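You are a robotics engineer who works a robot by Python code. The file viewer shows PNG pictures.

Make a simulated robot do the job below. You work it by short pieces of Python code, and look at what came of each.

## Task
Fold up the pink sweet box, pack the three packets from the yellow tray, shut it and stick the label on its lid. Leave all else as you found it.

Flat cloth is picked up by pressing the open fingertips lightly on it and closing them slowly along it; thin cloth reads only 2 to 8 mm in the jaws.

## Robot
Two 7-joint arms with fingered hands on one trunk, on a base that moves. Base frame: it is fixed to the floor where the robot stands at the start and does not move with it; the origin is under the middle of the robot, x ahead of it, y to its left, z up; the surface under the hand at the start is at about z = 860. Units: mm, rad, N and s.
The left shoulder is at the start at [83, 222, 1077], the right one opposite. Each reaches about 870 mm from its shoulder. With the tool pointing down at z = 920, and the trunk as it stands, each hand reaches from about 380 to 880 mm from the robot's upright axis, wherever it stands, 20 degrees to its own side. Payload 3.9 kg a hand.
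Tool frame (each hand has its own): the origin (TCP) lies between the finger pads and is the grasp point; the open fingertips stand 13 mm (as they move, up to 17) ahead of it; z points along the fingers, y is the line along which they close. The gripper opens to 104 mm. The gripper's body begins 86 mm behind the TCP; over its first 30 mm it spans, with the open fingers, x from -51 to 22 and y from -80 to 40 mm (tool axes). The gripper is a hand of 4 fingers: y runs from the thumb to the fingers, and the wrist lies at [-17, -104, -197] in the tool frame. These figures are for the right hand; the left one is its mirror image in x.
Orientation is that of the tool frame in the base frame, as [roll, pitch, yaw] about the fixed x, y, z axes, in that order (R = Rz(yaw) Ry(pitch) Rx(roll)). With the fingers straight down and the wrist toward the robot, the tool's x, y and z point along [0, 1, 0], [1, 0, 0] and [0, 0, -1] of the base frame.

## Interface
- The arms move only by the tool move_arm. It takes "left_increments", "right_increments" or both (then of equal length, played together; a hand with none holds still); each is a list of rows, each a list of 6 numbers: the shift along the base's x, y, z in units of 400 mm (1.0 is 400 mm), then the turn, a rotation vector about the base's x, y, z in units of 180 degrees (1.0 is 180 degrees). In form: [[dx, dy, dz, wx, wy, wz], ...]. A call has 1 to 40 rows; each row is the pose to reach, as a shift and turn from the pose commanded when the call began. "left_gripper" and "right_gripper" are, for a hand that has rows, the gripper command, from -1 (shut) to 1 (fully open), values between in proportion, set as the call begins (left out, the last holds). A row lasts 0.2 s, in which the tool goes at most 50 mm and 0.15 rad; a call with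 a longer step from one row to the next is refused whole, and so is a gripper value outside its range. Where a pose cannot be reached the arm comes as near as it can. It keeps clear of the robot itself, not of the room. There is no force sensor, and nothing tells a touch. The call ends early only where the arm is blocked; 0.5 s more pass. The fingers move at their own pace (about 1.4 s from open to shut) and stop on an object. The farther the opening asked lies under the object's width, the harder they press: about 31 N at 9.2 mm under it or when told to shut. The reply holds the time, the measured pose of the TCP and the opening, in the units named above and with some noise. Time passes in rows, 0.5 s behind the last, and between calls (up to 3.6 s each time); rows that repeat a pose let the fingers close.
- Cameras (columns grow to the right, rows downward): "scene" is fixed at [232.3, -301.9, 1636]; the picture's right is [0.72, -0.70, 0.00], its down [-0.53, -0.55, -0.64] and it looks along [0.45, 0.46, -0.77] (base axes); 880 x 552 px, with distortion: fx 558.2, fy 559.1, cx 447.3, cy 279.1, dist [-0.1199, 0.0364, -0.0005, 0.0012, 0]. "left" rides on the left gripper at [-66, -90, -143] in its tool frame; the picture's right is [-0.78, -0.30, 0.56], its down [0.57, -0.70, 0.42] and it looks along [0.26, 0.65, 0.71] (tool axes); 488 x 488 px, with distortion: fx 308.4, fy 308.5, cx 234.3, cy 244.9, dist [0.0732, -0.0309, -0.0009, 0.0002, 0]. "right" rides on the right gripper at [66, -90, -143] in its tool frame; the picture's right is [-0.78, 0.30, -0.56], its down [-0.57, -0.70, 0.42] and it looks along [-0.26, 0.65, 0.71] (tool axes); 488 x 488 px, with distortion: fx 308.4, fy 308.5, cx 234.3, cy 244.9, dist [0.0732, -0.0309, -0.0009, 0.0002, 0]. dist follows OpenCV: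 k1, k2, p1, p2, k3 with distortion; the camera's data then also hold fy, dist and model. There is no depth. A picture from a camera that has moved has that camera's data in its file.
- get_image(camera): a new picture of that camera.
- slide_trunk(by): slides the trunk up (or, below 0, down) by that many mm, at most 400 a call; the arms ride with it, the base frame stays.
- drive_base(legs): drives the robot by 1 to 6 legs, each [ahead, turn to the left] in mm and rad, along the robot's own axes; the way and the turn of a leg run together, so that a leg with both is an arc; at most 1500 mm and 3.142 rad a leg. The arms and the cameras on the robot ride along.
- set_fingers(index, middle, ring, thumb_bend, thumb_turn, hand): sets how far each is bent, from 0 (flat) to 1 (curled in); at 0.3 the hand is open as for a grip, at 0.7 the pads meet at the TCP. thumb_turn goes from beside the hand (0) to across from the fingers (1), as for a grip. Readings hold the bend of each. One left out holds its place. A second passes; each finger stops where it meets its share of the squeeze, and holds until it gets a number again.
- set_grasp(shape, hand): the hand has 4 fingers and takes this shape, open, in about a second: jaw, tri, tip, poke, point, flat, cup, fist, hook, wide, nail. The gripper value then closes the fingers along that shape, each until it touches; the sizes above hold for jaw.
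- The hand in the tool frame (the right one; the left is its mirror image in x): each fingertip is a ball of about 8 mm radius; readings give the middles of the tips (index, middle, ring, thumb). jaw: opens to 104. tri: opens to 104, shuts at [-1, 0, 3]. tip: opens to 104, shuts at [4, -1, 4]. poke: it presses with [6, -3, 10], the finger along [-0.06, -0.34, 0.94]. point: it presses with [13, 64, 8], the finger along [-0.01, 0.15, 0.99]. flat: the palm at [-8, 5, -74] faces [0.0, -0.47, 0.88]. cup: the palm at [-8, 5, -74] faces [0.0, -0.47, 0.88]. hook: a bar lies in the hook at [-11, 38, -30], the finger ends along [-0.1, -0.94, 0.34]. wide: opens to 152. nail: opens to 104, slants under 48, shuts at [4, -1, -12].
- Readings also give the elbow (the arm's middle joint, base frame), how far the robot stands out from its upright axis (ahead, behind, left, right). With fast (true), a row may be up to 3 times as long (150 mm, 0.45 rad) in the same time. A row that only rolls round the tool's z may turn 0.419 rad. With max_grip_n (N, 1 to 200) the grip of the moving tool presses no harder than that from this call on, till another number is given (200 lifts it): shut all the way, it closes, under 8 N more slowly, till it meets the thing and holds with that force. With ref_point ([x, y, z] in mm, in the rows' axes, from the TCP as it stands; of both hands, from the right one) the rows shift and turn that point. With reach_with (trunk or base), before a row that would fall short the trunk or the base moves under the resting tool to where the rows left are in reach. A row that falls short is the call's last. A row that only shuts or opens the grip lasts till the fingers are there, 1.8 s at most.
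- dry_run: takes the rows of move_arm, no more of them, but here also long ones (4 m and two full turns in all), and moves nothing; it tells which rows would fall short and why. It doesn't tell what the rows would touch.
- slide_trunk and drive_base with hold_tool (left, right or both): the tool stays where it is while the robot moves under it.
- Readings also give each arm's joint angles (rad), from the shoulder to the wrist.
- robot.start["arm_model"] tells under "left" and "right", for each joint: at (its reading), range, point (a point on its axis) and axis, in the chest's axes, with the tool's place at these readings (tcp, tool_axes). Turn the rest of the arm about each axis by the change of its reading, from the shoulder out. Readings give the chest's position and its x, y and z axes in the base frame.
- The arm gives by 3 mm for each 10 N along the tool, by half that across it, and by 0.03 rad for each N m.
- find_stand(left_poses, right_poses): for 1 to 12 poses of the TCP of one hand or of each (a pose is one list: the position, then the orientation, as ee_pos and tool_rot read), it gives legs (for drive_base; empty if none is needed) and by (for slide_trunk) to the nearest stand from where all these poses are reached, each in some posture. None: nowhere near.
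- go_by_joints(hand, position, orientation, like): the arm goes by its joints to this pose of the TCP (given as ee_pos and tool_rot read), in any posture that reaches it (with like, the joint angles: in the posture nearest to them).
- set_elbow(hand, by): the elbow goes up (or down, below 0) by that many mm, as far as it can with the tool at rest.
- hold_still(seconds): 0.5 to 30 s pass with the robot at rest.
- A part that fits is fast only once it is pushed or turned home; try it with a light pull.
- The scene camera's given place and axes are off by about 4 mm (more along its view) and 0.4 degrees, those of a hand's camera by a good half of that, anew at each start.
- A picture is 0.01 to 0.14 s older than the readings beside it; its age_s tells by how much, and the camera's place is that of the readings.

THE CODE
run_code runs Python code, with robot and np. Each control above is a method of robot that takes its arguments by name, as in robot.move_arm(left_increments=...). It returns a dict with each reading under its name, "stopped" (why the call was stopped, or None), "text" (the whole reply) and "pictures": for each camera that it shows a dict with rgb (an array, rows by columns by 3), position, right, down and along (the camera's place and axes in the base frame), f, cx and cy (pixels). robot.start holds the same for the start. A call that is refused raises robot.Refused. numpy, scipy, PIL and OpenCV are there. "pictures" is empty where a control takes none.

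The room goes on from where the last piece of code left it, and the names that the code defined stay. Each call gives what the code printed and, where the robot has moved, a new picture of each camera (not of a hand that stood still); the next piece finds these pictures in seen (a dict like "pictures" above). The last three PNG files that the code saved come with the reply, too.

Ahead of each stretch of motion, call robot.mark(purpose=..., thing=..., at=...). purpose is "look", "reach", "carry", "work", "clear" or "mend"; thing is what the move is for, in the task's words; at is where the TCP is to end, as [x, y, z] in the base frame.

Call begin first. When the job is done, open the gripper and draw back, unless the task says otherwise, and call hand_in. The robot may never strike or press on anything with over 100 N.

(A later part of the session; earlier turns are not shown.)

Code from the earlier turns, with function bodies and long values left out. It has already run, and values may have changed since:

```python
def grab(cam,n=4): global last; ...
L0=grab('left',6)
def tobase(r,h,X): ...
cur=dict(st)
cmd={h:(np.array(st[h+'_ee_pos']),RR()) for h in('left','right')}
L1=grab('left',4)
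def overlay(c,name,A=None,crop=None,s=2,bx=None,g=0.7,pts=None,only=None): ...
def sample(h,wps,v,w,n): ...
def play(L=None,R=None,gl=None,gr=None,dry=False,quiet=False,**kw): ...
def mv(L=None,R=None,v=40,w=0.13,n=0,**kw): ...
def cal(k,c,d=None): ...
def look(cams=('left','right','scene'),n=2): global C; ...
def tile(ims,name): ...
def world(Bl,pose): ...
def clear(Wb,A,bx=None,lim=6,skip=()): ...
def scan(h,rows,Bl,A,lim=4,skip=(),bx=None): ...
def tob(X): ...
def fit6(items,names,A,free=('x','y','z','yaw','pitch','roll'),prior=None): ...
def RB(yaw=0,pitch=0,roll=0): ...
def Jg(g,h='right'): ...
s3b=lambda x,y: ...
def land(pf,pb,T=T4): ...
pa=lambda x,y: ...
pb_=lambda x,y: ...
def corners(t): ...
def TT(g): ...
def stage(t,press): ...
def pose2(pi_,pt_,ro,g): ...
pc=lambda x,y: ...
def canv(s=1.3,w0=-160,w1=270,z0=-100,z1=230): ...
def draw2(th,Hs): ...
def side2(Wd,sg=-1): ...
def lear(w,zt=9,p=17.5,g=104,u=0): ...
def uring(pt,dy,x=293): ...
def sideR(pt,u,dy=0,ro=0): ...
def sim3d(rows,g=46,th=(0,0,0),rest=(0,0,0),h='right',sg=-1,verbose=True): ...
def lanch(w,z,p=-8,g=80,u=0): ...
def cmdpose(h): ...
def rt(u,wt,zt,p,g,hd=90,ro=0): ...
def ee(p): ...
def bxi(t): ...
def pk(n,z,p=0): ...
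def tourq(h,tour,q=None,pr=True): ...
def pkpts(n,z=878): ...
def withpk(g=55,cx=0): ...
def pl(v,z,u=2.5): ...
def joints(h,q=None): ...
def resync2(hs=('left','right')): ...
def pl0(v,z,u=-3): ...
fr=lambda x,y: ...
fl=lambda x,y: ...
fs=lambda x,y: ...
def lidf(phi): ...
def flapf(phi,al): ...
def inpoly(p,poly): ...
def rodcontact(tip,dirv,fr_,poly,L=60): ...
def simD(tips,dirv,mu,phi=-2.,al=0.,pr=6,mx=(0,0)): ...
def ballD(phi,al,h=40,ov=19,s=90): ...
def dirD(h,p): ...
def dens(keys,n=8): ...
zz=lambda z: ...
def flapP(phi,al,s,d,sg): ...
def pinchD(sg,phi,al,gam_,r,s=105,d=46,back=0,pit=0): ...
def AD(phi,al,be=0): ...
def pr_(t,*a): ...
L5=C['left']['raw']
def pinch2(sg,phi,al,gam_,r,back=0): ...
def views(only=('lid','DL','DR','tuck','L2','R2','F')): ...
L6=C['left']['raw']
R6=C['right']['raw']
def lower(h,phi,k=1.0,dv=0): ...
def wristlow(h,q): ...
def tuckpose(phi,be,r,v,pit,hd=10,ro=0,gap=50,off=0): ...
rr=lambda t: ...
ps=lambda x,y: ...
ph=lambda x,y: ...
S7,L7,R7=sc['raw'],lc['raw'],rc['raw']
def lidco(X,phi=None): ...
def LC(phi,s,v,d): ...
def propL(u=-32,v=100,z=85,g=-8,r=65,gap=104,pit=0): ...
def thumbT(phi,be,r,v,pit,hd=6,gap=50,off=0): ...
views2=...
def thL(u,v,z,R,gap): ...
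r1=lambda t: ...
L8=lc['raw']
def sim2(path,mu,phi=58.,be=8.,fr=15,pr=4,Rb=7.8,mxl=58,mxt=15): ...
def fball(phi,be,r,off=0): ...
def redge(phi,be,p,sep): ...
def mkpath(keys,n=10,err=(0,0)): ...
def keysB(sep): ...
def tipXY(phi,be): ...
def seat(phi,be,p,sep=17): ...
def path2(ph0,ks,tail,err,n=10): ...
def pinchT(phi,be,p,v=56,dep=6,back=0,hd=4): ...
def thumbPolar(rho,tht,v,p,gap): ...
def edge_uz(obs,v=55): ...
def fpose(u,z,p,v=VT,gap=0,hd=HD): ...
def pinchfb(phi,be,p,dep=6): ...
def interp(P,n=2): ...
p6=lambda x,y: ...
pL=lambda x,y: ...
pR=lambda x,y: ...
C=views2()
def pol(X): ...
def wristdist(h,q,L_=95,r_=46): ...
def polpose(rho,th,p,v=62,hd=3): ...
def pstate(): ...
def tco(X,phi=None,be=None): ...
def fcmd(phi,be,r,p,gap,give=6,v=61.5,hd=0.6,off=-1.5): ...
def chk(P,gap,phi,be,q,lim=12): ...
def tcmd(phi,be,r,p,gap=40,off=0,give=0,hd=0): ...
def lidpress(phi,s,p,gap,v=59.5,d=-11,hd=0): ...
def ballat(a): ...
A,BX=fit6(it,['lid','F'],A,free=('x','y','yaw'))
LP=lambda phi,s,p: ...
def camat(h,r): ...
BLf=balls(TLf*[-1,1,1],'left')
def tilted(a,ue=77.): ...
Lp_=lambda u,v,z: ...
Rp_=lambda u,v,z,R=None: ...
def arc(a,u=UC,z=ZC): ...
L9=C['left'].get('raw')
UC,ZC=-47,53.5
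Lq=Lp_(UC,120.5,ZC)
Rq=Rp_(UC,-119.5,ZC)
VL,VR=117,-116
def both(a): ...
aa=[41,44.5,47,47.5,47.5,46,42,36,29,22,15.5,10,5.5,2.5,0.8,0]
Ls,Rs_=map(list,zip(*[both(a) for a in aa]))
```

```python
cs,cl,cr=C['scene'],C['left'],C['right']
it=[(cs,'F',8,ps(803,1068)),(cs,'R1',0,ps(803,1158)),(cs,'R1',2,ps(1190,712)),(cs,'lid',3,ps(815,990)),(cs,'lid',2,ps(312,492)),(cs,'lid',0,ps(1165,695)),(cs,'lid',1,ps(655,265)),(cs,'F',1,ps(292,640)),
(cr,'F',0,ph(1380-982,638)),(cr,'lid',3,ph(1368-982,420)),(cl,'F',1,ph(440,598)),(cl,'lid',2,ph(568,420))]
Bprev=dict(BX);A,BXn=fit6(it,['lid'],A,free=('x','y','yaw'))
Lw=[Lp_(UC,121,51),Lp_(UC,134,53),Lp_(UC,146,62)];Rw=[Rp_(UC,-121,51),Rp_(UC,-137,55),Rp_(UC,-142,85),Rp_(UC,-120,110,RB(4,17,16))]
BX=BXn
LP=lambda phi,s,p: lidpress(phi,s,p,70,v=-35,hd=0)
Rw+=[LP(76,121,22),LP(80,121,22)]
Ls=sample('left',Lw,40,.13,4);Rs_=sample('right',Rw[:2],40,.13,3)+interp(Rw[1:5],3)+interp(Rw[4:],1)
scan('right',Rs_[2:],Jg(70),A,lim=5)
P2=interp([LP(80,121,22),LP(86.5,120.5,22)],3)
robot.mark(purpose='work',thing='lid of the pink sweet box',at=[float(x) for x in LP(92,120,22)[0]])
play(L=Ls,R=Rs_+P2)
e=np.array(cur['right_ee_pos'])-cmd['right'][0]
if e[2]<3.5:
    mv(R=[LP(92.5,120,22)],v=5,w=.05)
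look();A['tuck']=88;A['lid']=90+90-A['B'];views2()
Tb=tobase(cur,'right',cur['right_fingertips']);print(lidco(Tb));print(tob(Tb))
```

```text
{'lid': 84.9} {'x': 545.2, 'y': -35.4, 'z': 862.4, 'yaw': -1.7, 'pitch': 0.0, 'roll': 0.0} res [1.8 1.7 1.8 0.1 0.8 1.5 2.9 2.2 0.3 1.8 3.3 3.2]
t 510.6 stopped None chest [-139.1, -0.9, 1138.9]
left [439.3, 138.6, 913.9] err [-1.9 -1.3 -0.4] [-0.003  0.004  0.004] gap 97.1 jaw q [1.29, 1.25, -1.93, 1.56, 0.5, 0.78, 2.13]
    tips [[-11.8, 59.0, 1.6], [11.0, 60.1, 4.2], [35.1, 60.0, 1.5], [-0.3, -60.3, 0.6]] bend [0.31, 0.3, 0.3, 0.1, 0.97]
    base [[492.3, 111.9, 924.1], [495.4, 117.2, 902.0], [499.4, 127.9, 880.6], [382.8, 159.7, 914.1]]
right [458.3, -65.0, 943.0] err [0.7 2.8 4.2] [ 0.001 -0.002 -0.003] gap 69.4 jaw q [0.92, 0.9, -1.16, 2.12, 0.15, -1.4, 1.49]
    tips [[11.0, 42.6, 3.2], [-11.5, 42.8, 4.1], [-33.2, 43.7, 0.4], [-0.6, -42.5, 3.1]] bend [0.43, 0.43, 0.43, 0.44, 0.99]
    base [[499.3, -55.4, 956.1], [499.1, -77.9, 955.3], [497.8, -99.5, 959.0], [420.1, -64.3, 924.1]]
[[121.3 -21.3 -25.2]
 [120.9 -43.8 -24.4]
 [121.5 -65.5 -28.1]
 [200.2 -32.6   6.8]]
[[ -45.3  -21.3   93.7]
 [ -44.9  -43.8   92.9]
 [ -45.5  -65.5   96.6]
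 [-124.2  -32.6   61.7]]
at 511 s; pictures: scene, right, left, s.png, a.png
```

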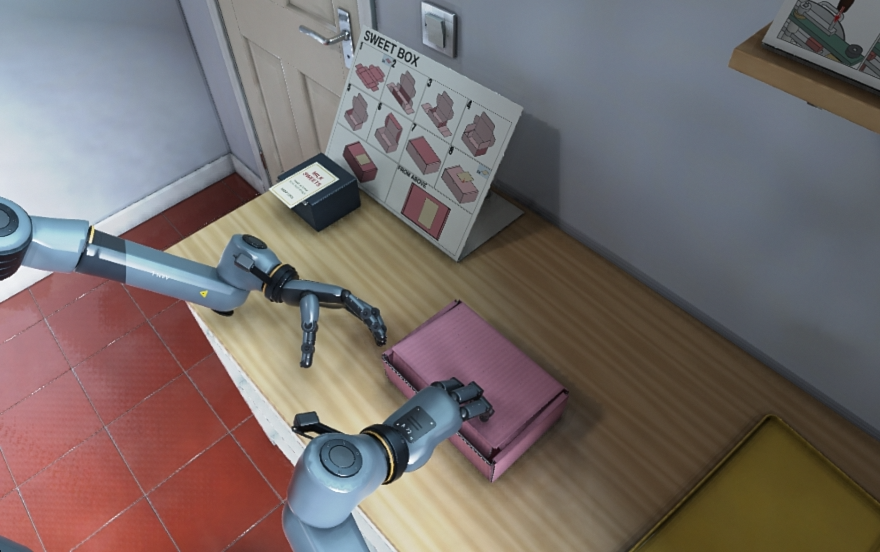

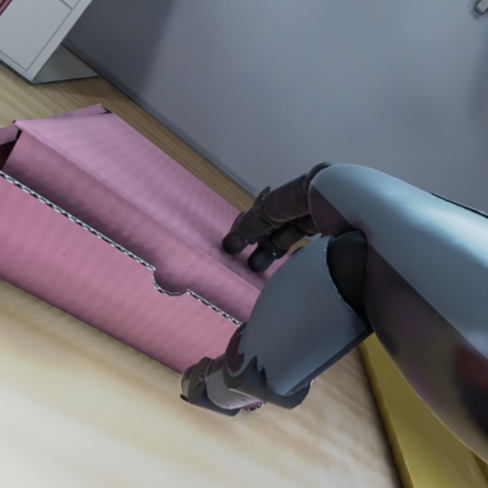

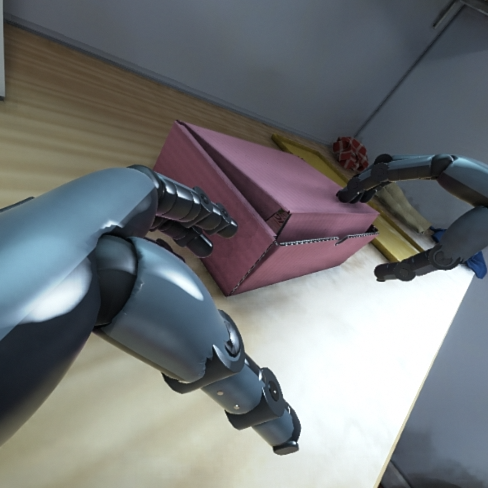

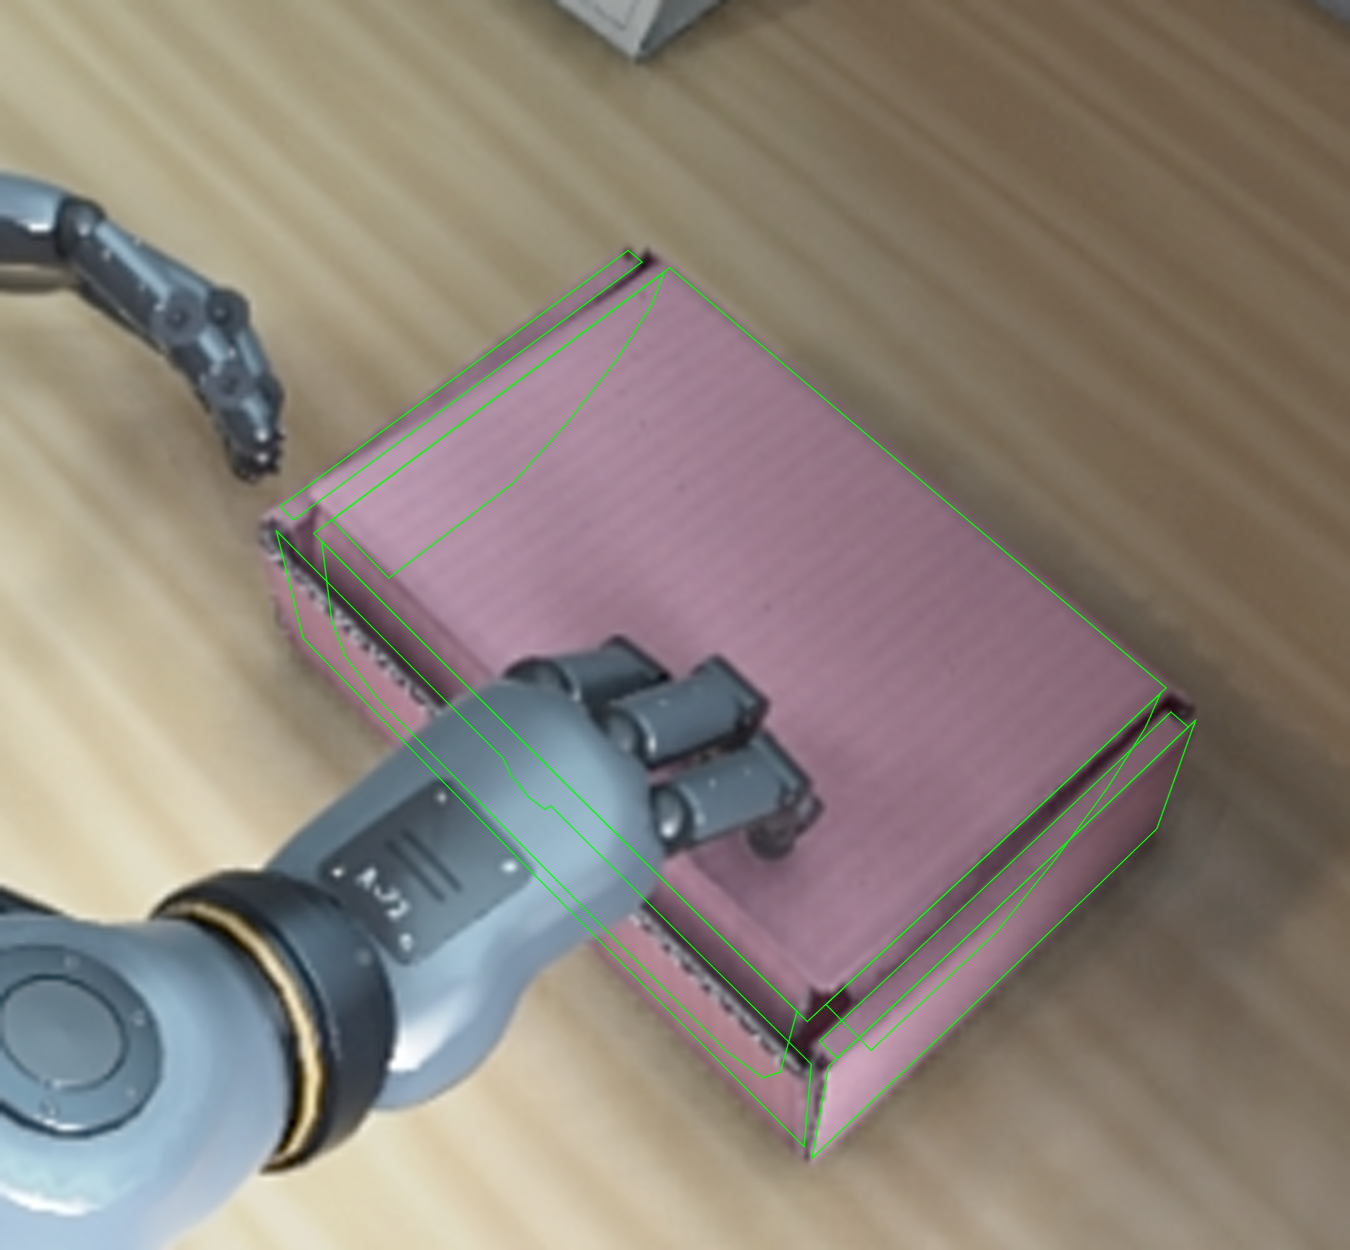

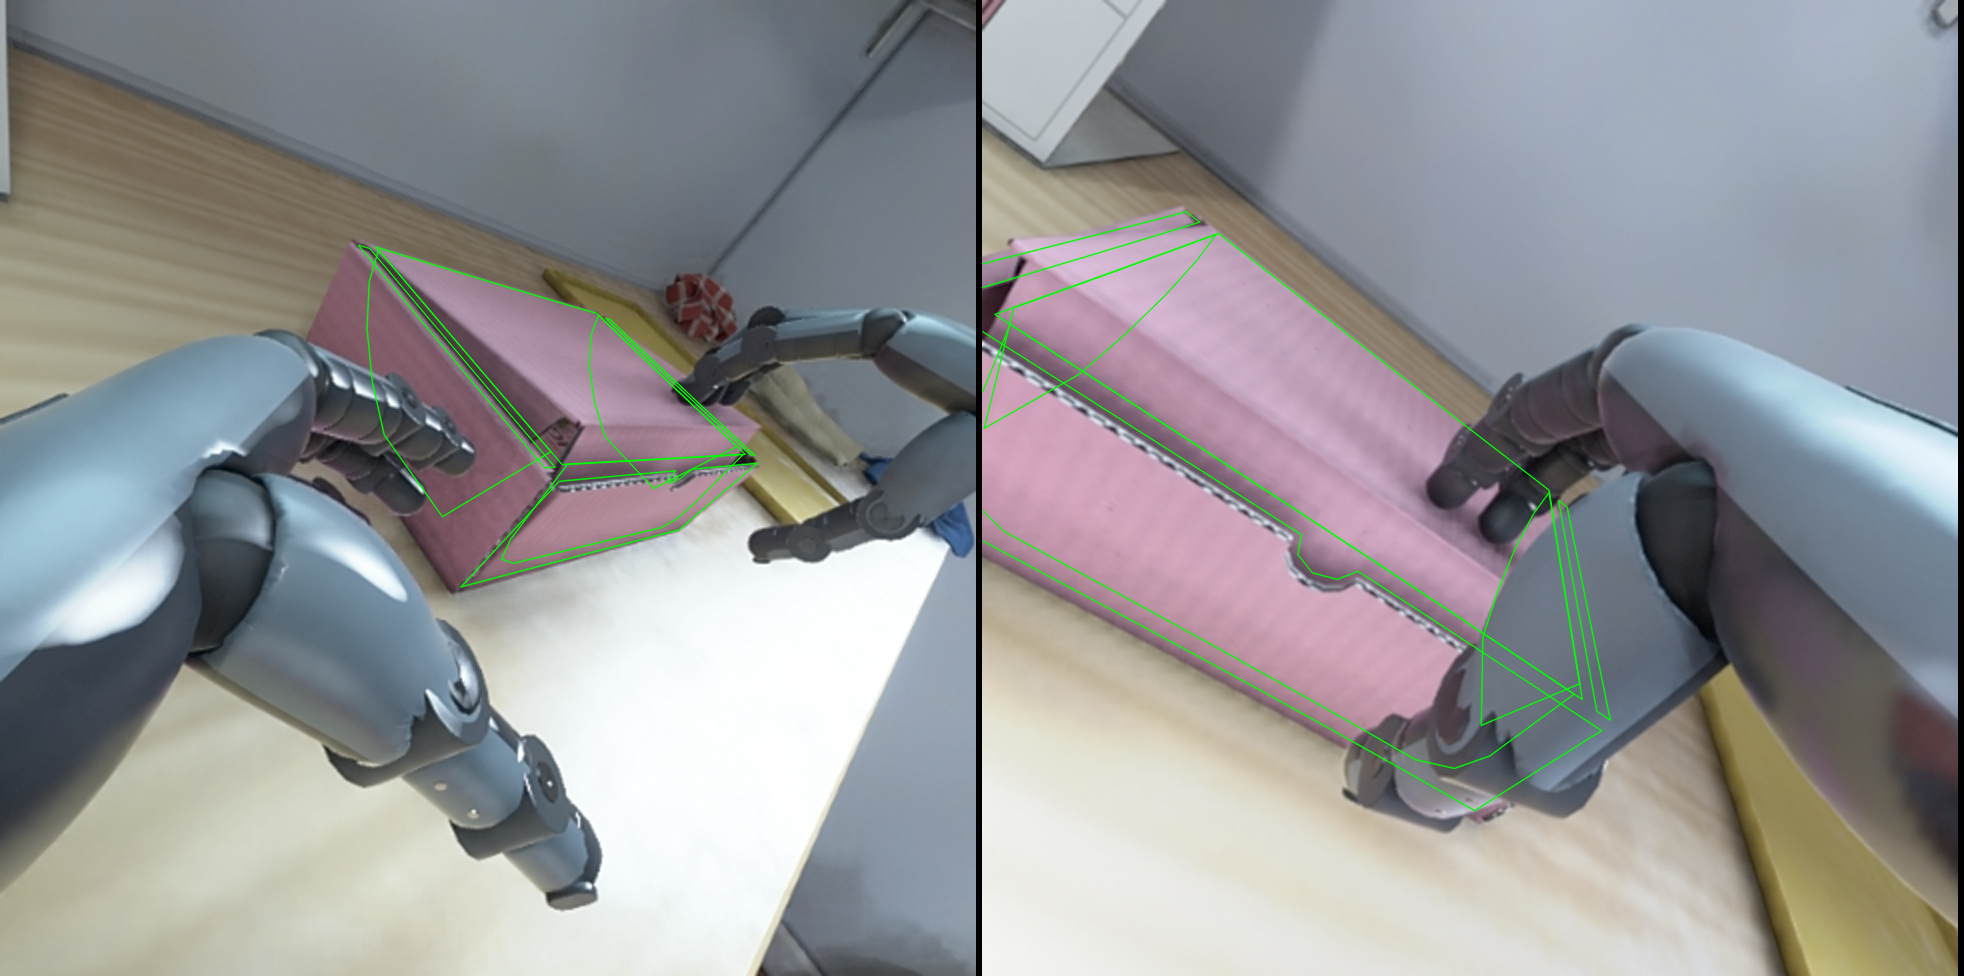

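```python
robot.mark(purpose='work',thing='lid of the pink sweet box',at=[float(x) for x in LP(92,120,22)[0]])
mv(R=[LP(92,120,22)],v=4,w=.05)
look();views2()
Tb=tobase(cur,'right',cur['right_fingertips']);print(lidco(Tb));print(tob(Tb))
```

```text
t 512.6 stopped None chest [-138.8, -0.6, 1138.8]
right [456.8, -67.9, 927.9] err [-0.1 -0.1  0.7] [ 0.002 -0.001 -0.004] gap 69.4 jaw q [0.89, 0.9, -1.17, 2.11, 0.12, -1.39, 1.51]
    tips [[11.0, 42.6, 3.2], [-11.5, 42.8, 4.1], [-33.2, 43.7, 0.4], [-0.6, -42.5, 3.1]] bend [0.43, 0.43, 0.43, 0.44, 0.99]
    base [[497.8, -58.3, 940.9], [497.6, -80.8, 940.1], [496.3, -102.5, 943.9], [418.6, -67.2, 909.1]]
[[122.7 -24.3 -10. ]
 [122.3 -46.8  -9.2]
 [122.9 -68.5 -13. ]
 [201.7 -35.5  21.8]]
[[ -46.7  -24.3   78.5]
 [ -46.3  -46.8   77.7]
 [ -46.9  -68.5   81.5]
 [-125.7  -35.5   46.7]]
at 513 s; pictures: scene, right, s.png, a.png
```

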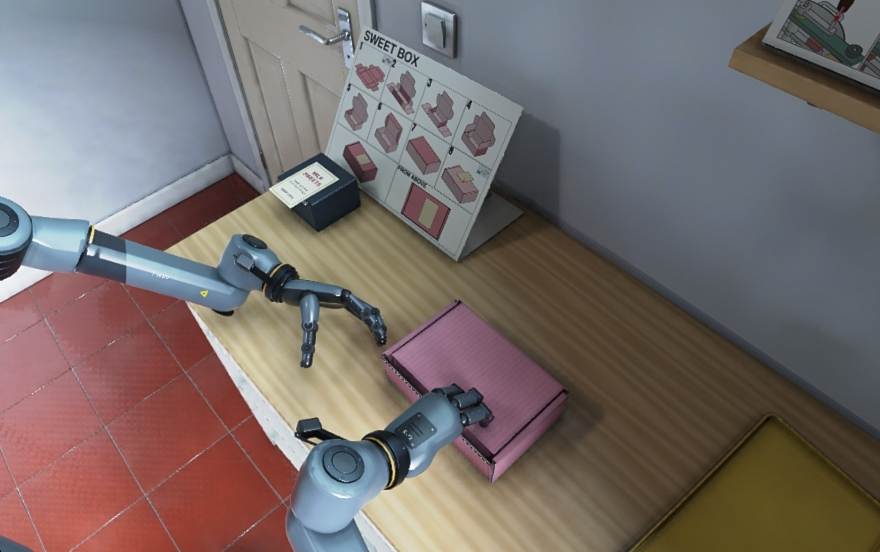

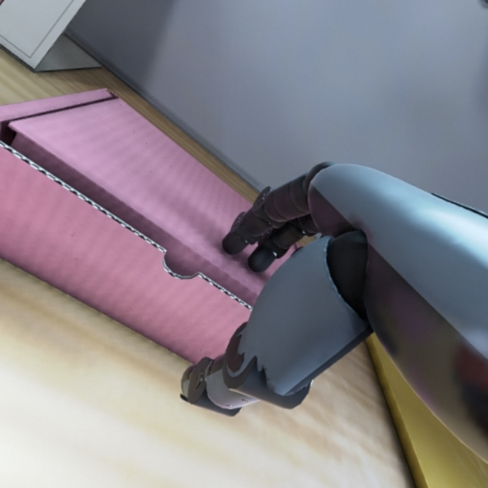

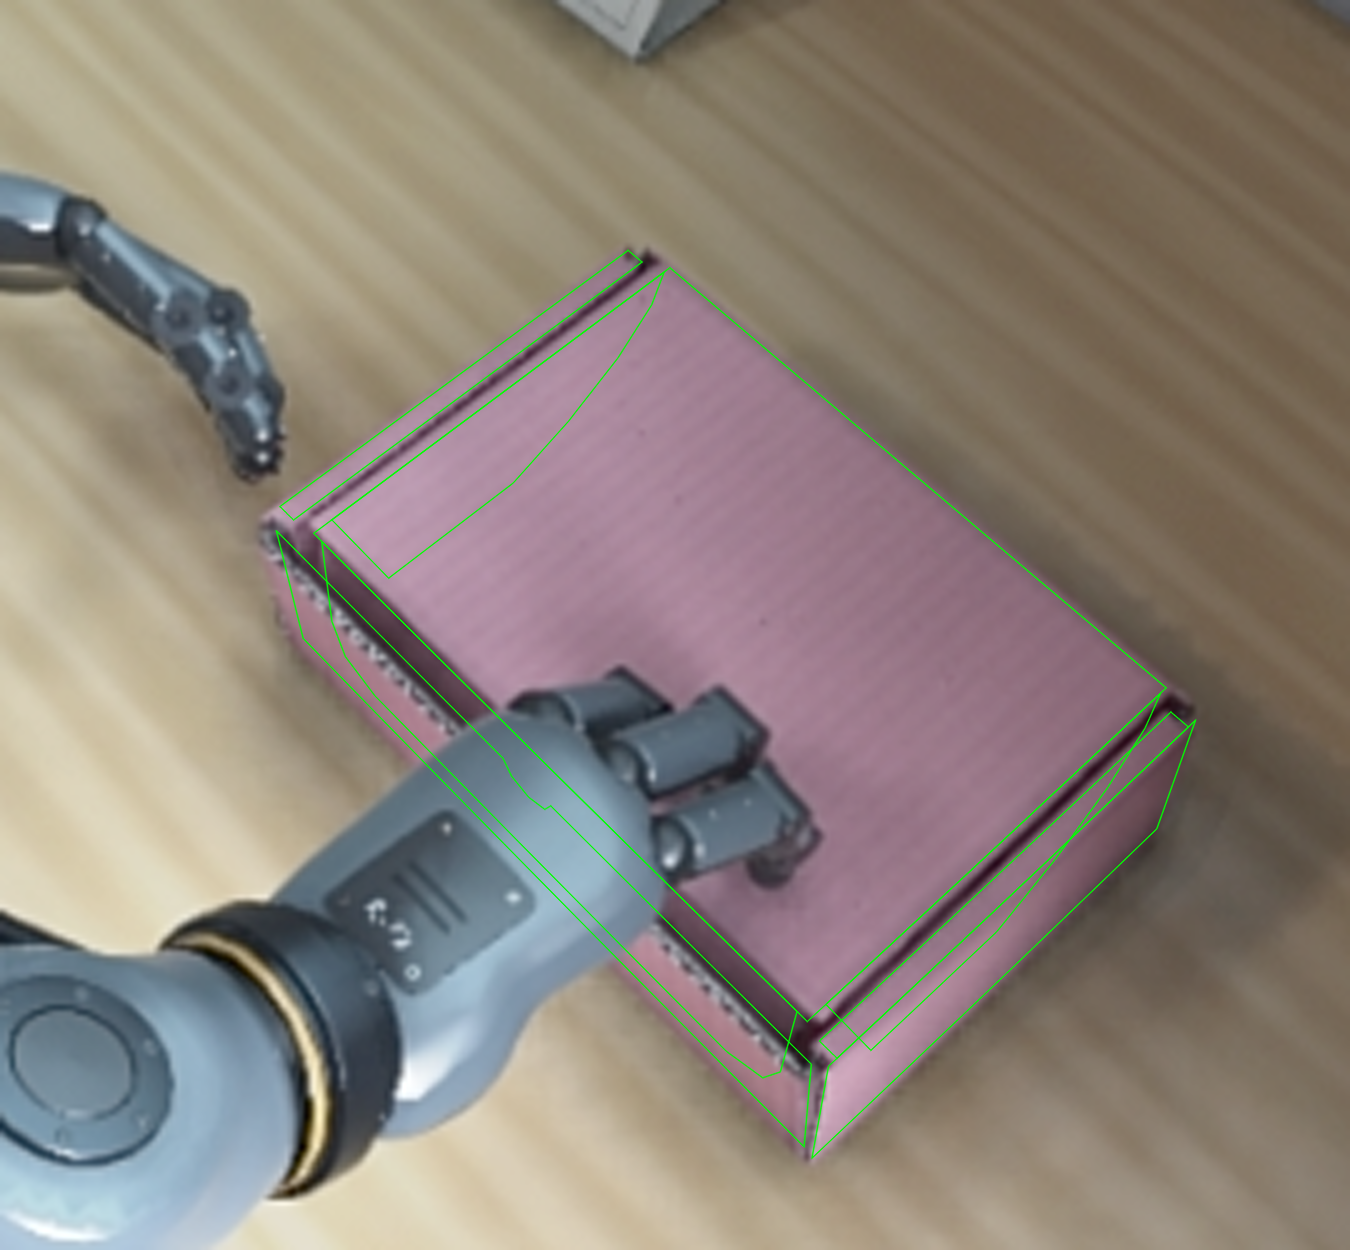

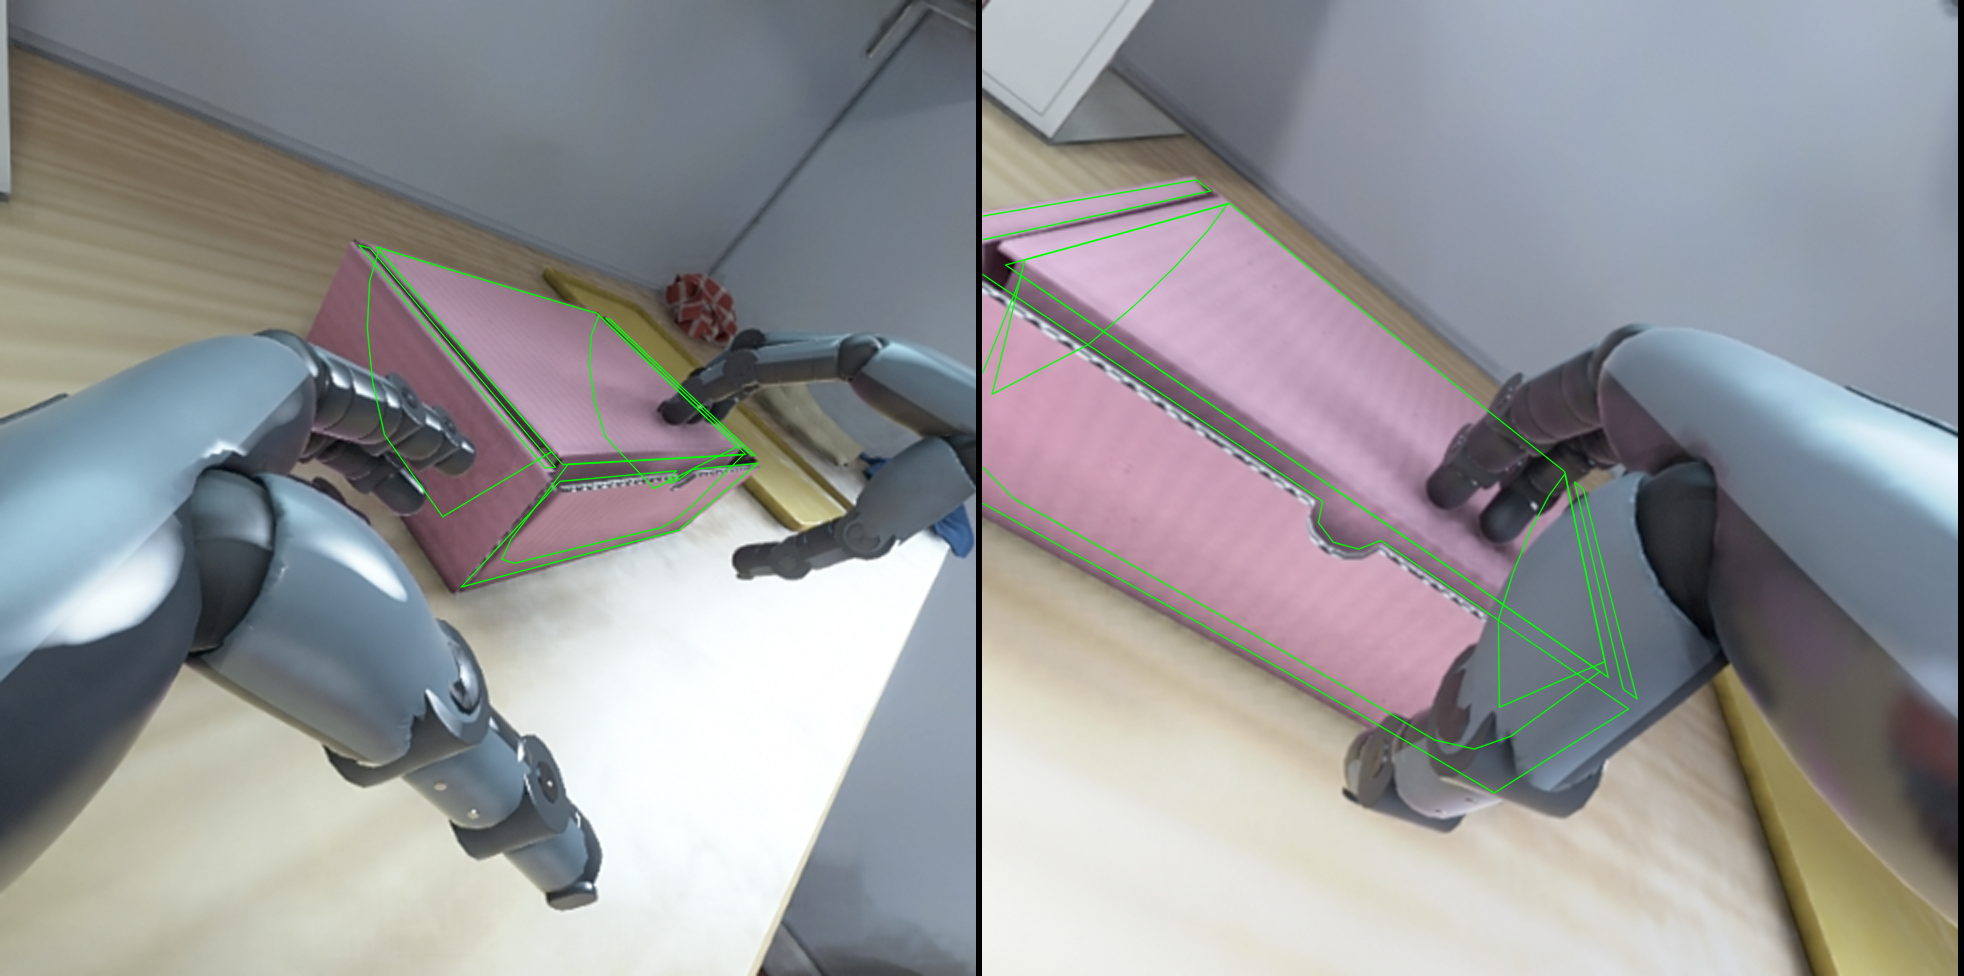

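```python
robot.mark(purpose='work',thing='lid of the pink sweet box',at=[float(x) for x in LP(95.5,120,22)[0]])
mv(R=[LP(95.5,120,22)],v=4,w=.05)
look();Tb=tobase(cur,'right',cur['right_fingertips']);print(tob(Tb))
S9=grab('scene',6)
tile([overlay(cal('scene',S9),None,None,crop=(260,140,370,240),s=9,g=.9),overlay(cal('scene',S9),None,None,crop=(385,155,495,255),s=9,g=.9)],'z.png')
tile([overlay(cal(k,v),None,None,s=1,g=.8) for k,v in(('right',R7),('left',L7),('left',L8),('left',L5))],'a.png')
tile([overlay(cal(k,v),None,None,s=1,g=.8) for k,v in(('left',L6),('left',L0),('left',L1),('right',R6))],'b.png')
```

```text
t 514.4 stopped None chest [-139.2, -0.8, 1138.9]
right [457.4, -68.1, 922.4] err [ 0.7 -0.3  2.5] [ 0.002 -0.005 -0.003] gap 68.6 jaw q [0.88, 0.89, -1.18, 2.1, 0.1, -1.38, 1.52]
    tips [[11.0, 42.6, 3.2], [-11.5, 42.8, 4.1], [-33.2, 43.7, 0.4], [-0.6, -42.5, 3.1]] bend [0.43, 0.43, 0.43, 0.44, 0.99]
    base [[498.4, -58.5, 935.6], [498.2, -81.0, 934.8], [496.9, -102.6, 938.5], [419.2, -67.4, 903.4]]
[[ -46.2  -24.4   73.2]
 [ -45.7  -46.9   72.4]
 [ -46.3  -68.6   76.1]
 [-125.   -35.7   41. ]]
at 516 s; pictures: scene, right, z.png, a.png, b.png
```

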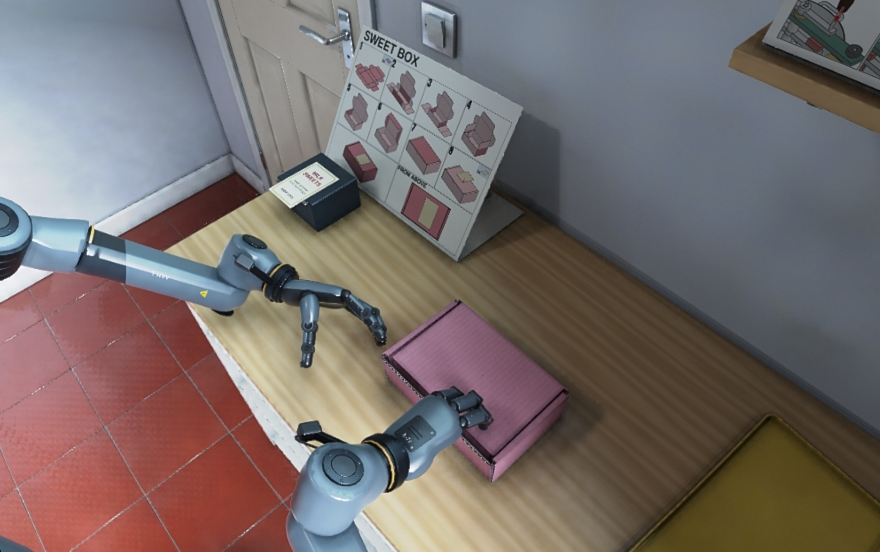

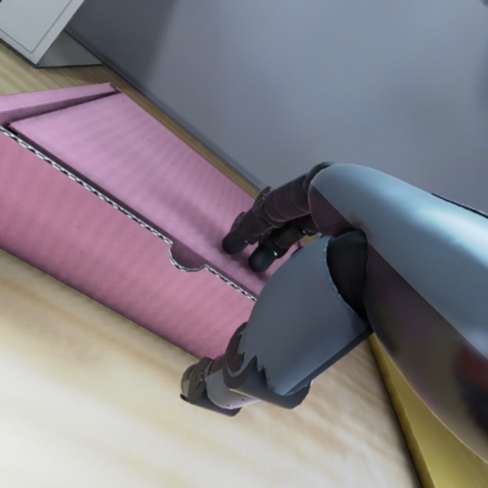

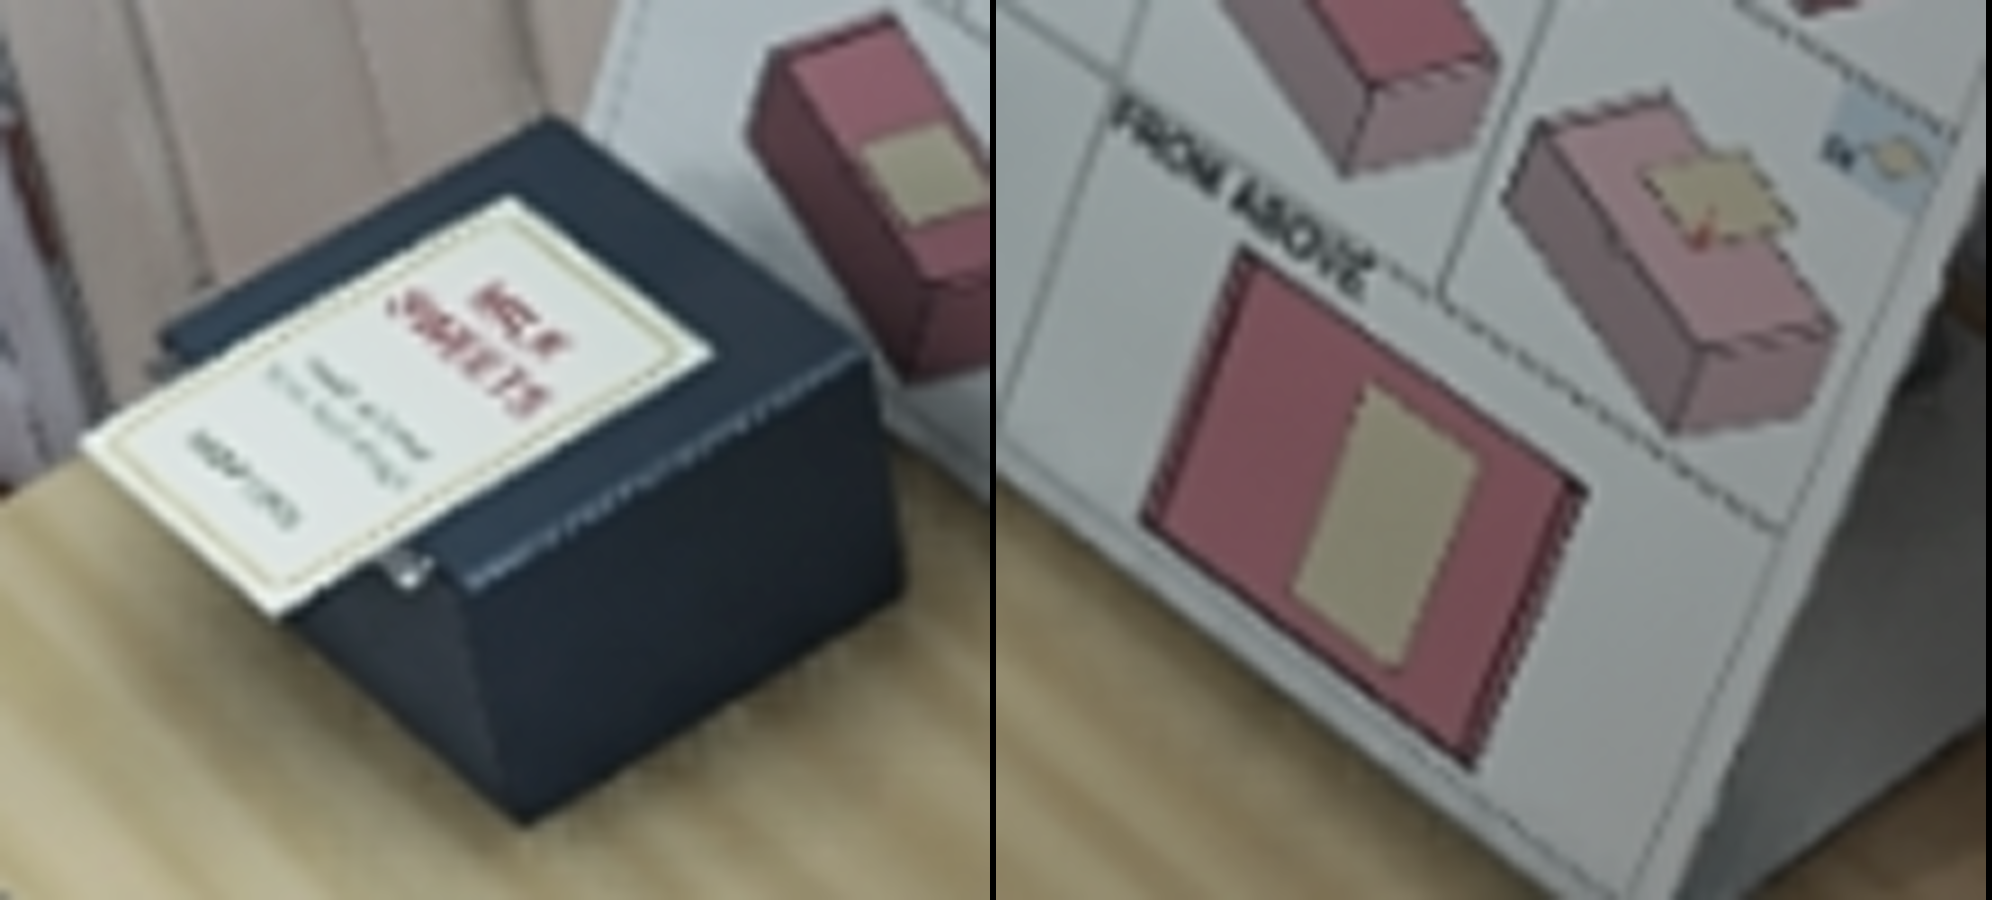

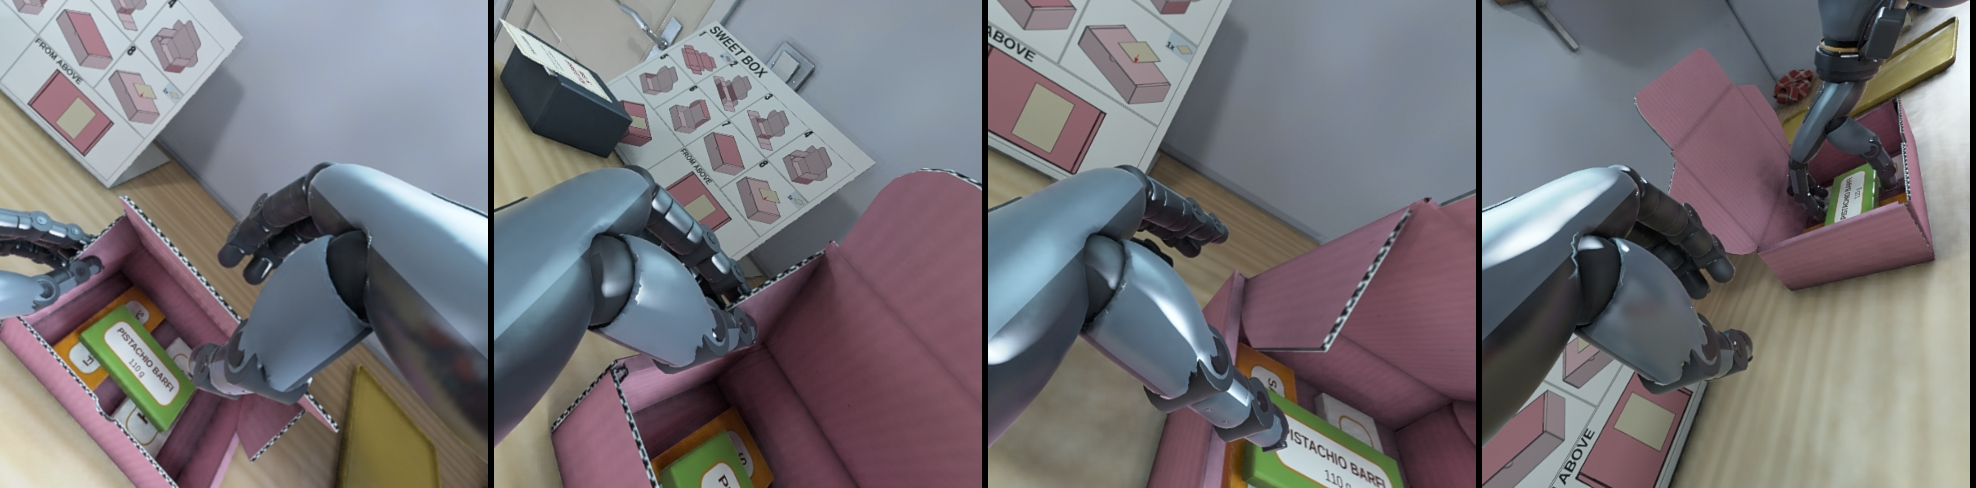

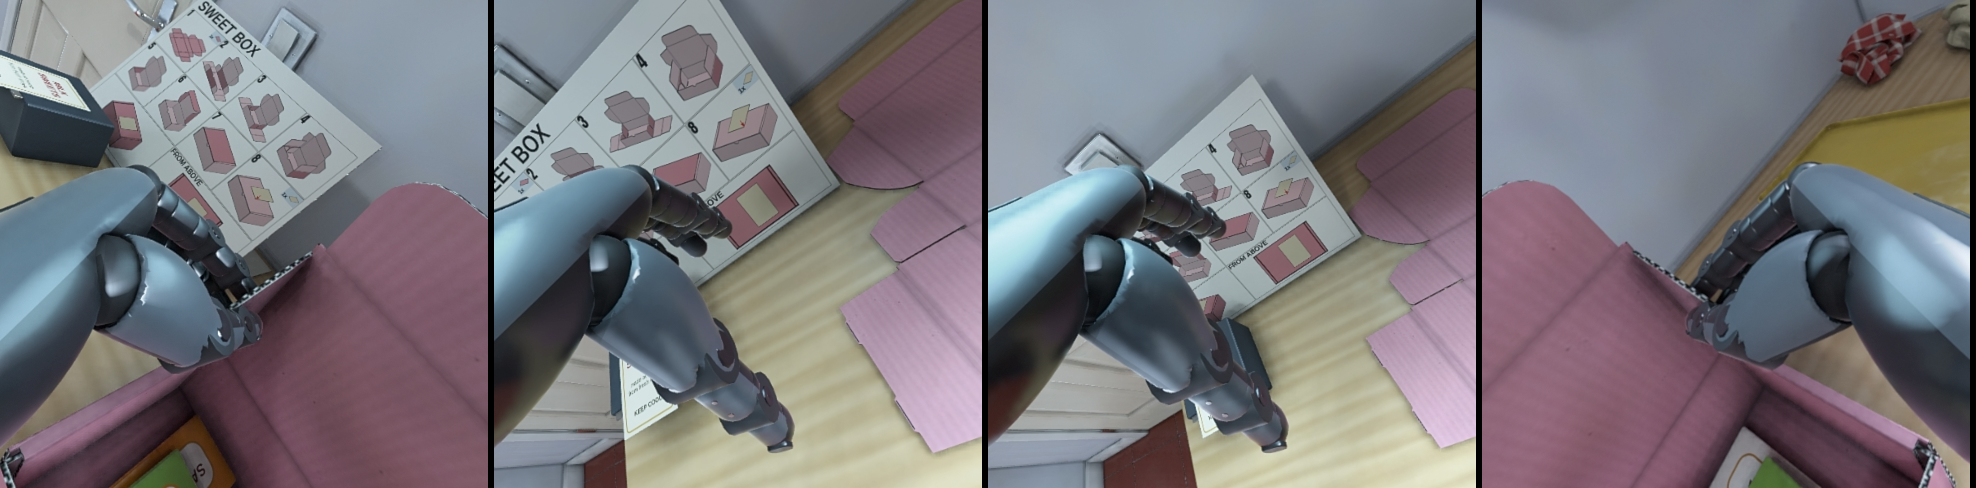

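```python
tile([overlay(cal('right',R7),None,None,crop=(20,58,120,163),s=9,g=.9),overlay(cal('left',L5),None,None,crop=(95,365,205,488),s=8,g=.9)],'a.png')
tile([overlay(cal('left',L8),None,None,crop=(0,50,125,185),s=7,g=.9),overlay(cal('left',L0),None,None,crop=(215,158,315,258),s=9,g=.9)],'b.png')
tile([overlay(cal('left',L7),None,None,crop=(0,10,150,165),s=6,g=.7),overlay(cal('left',L6),None,None,crop=(0,40,150,175),s=6,g=.7)],'c.png')
```

```text
at 516 s; pictures: a.png, b.png, c.png
```

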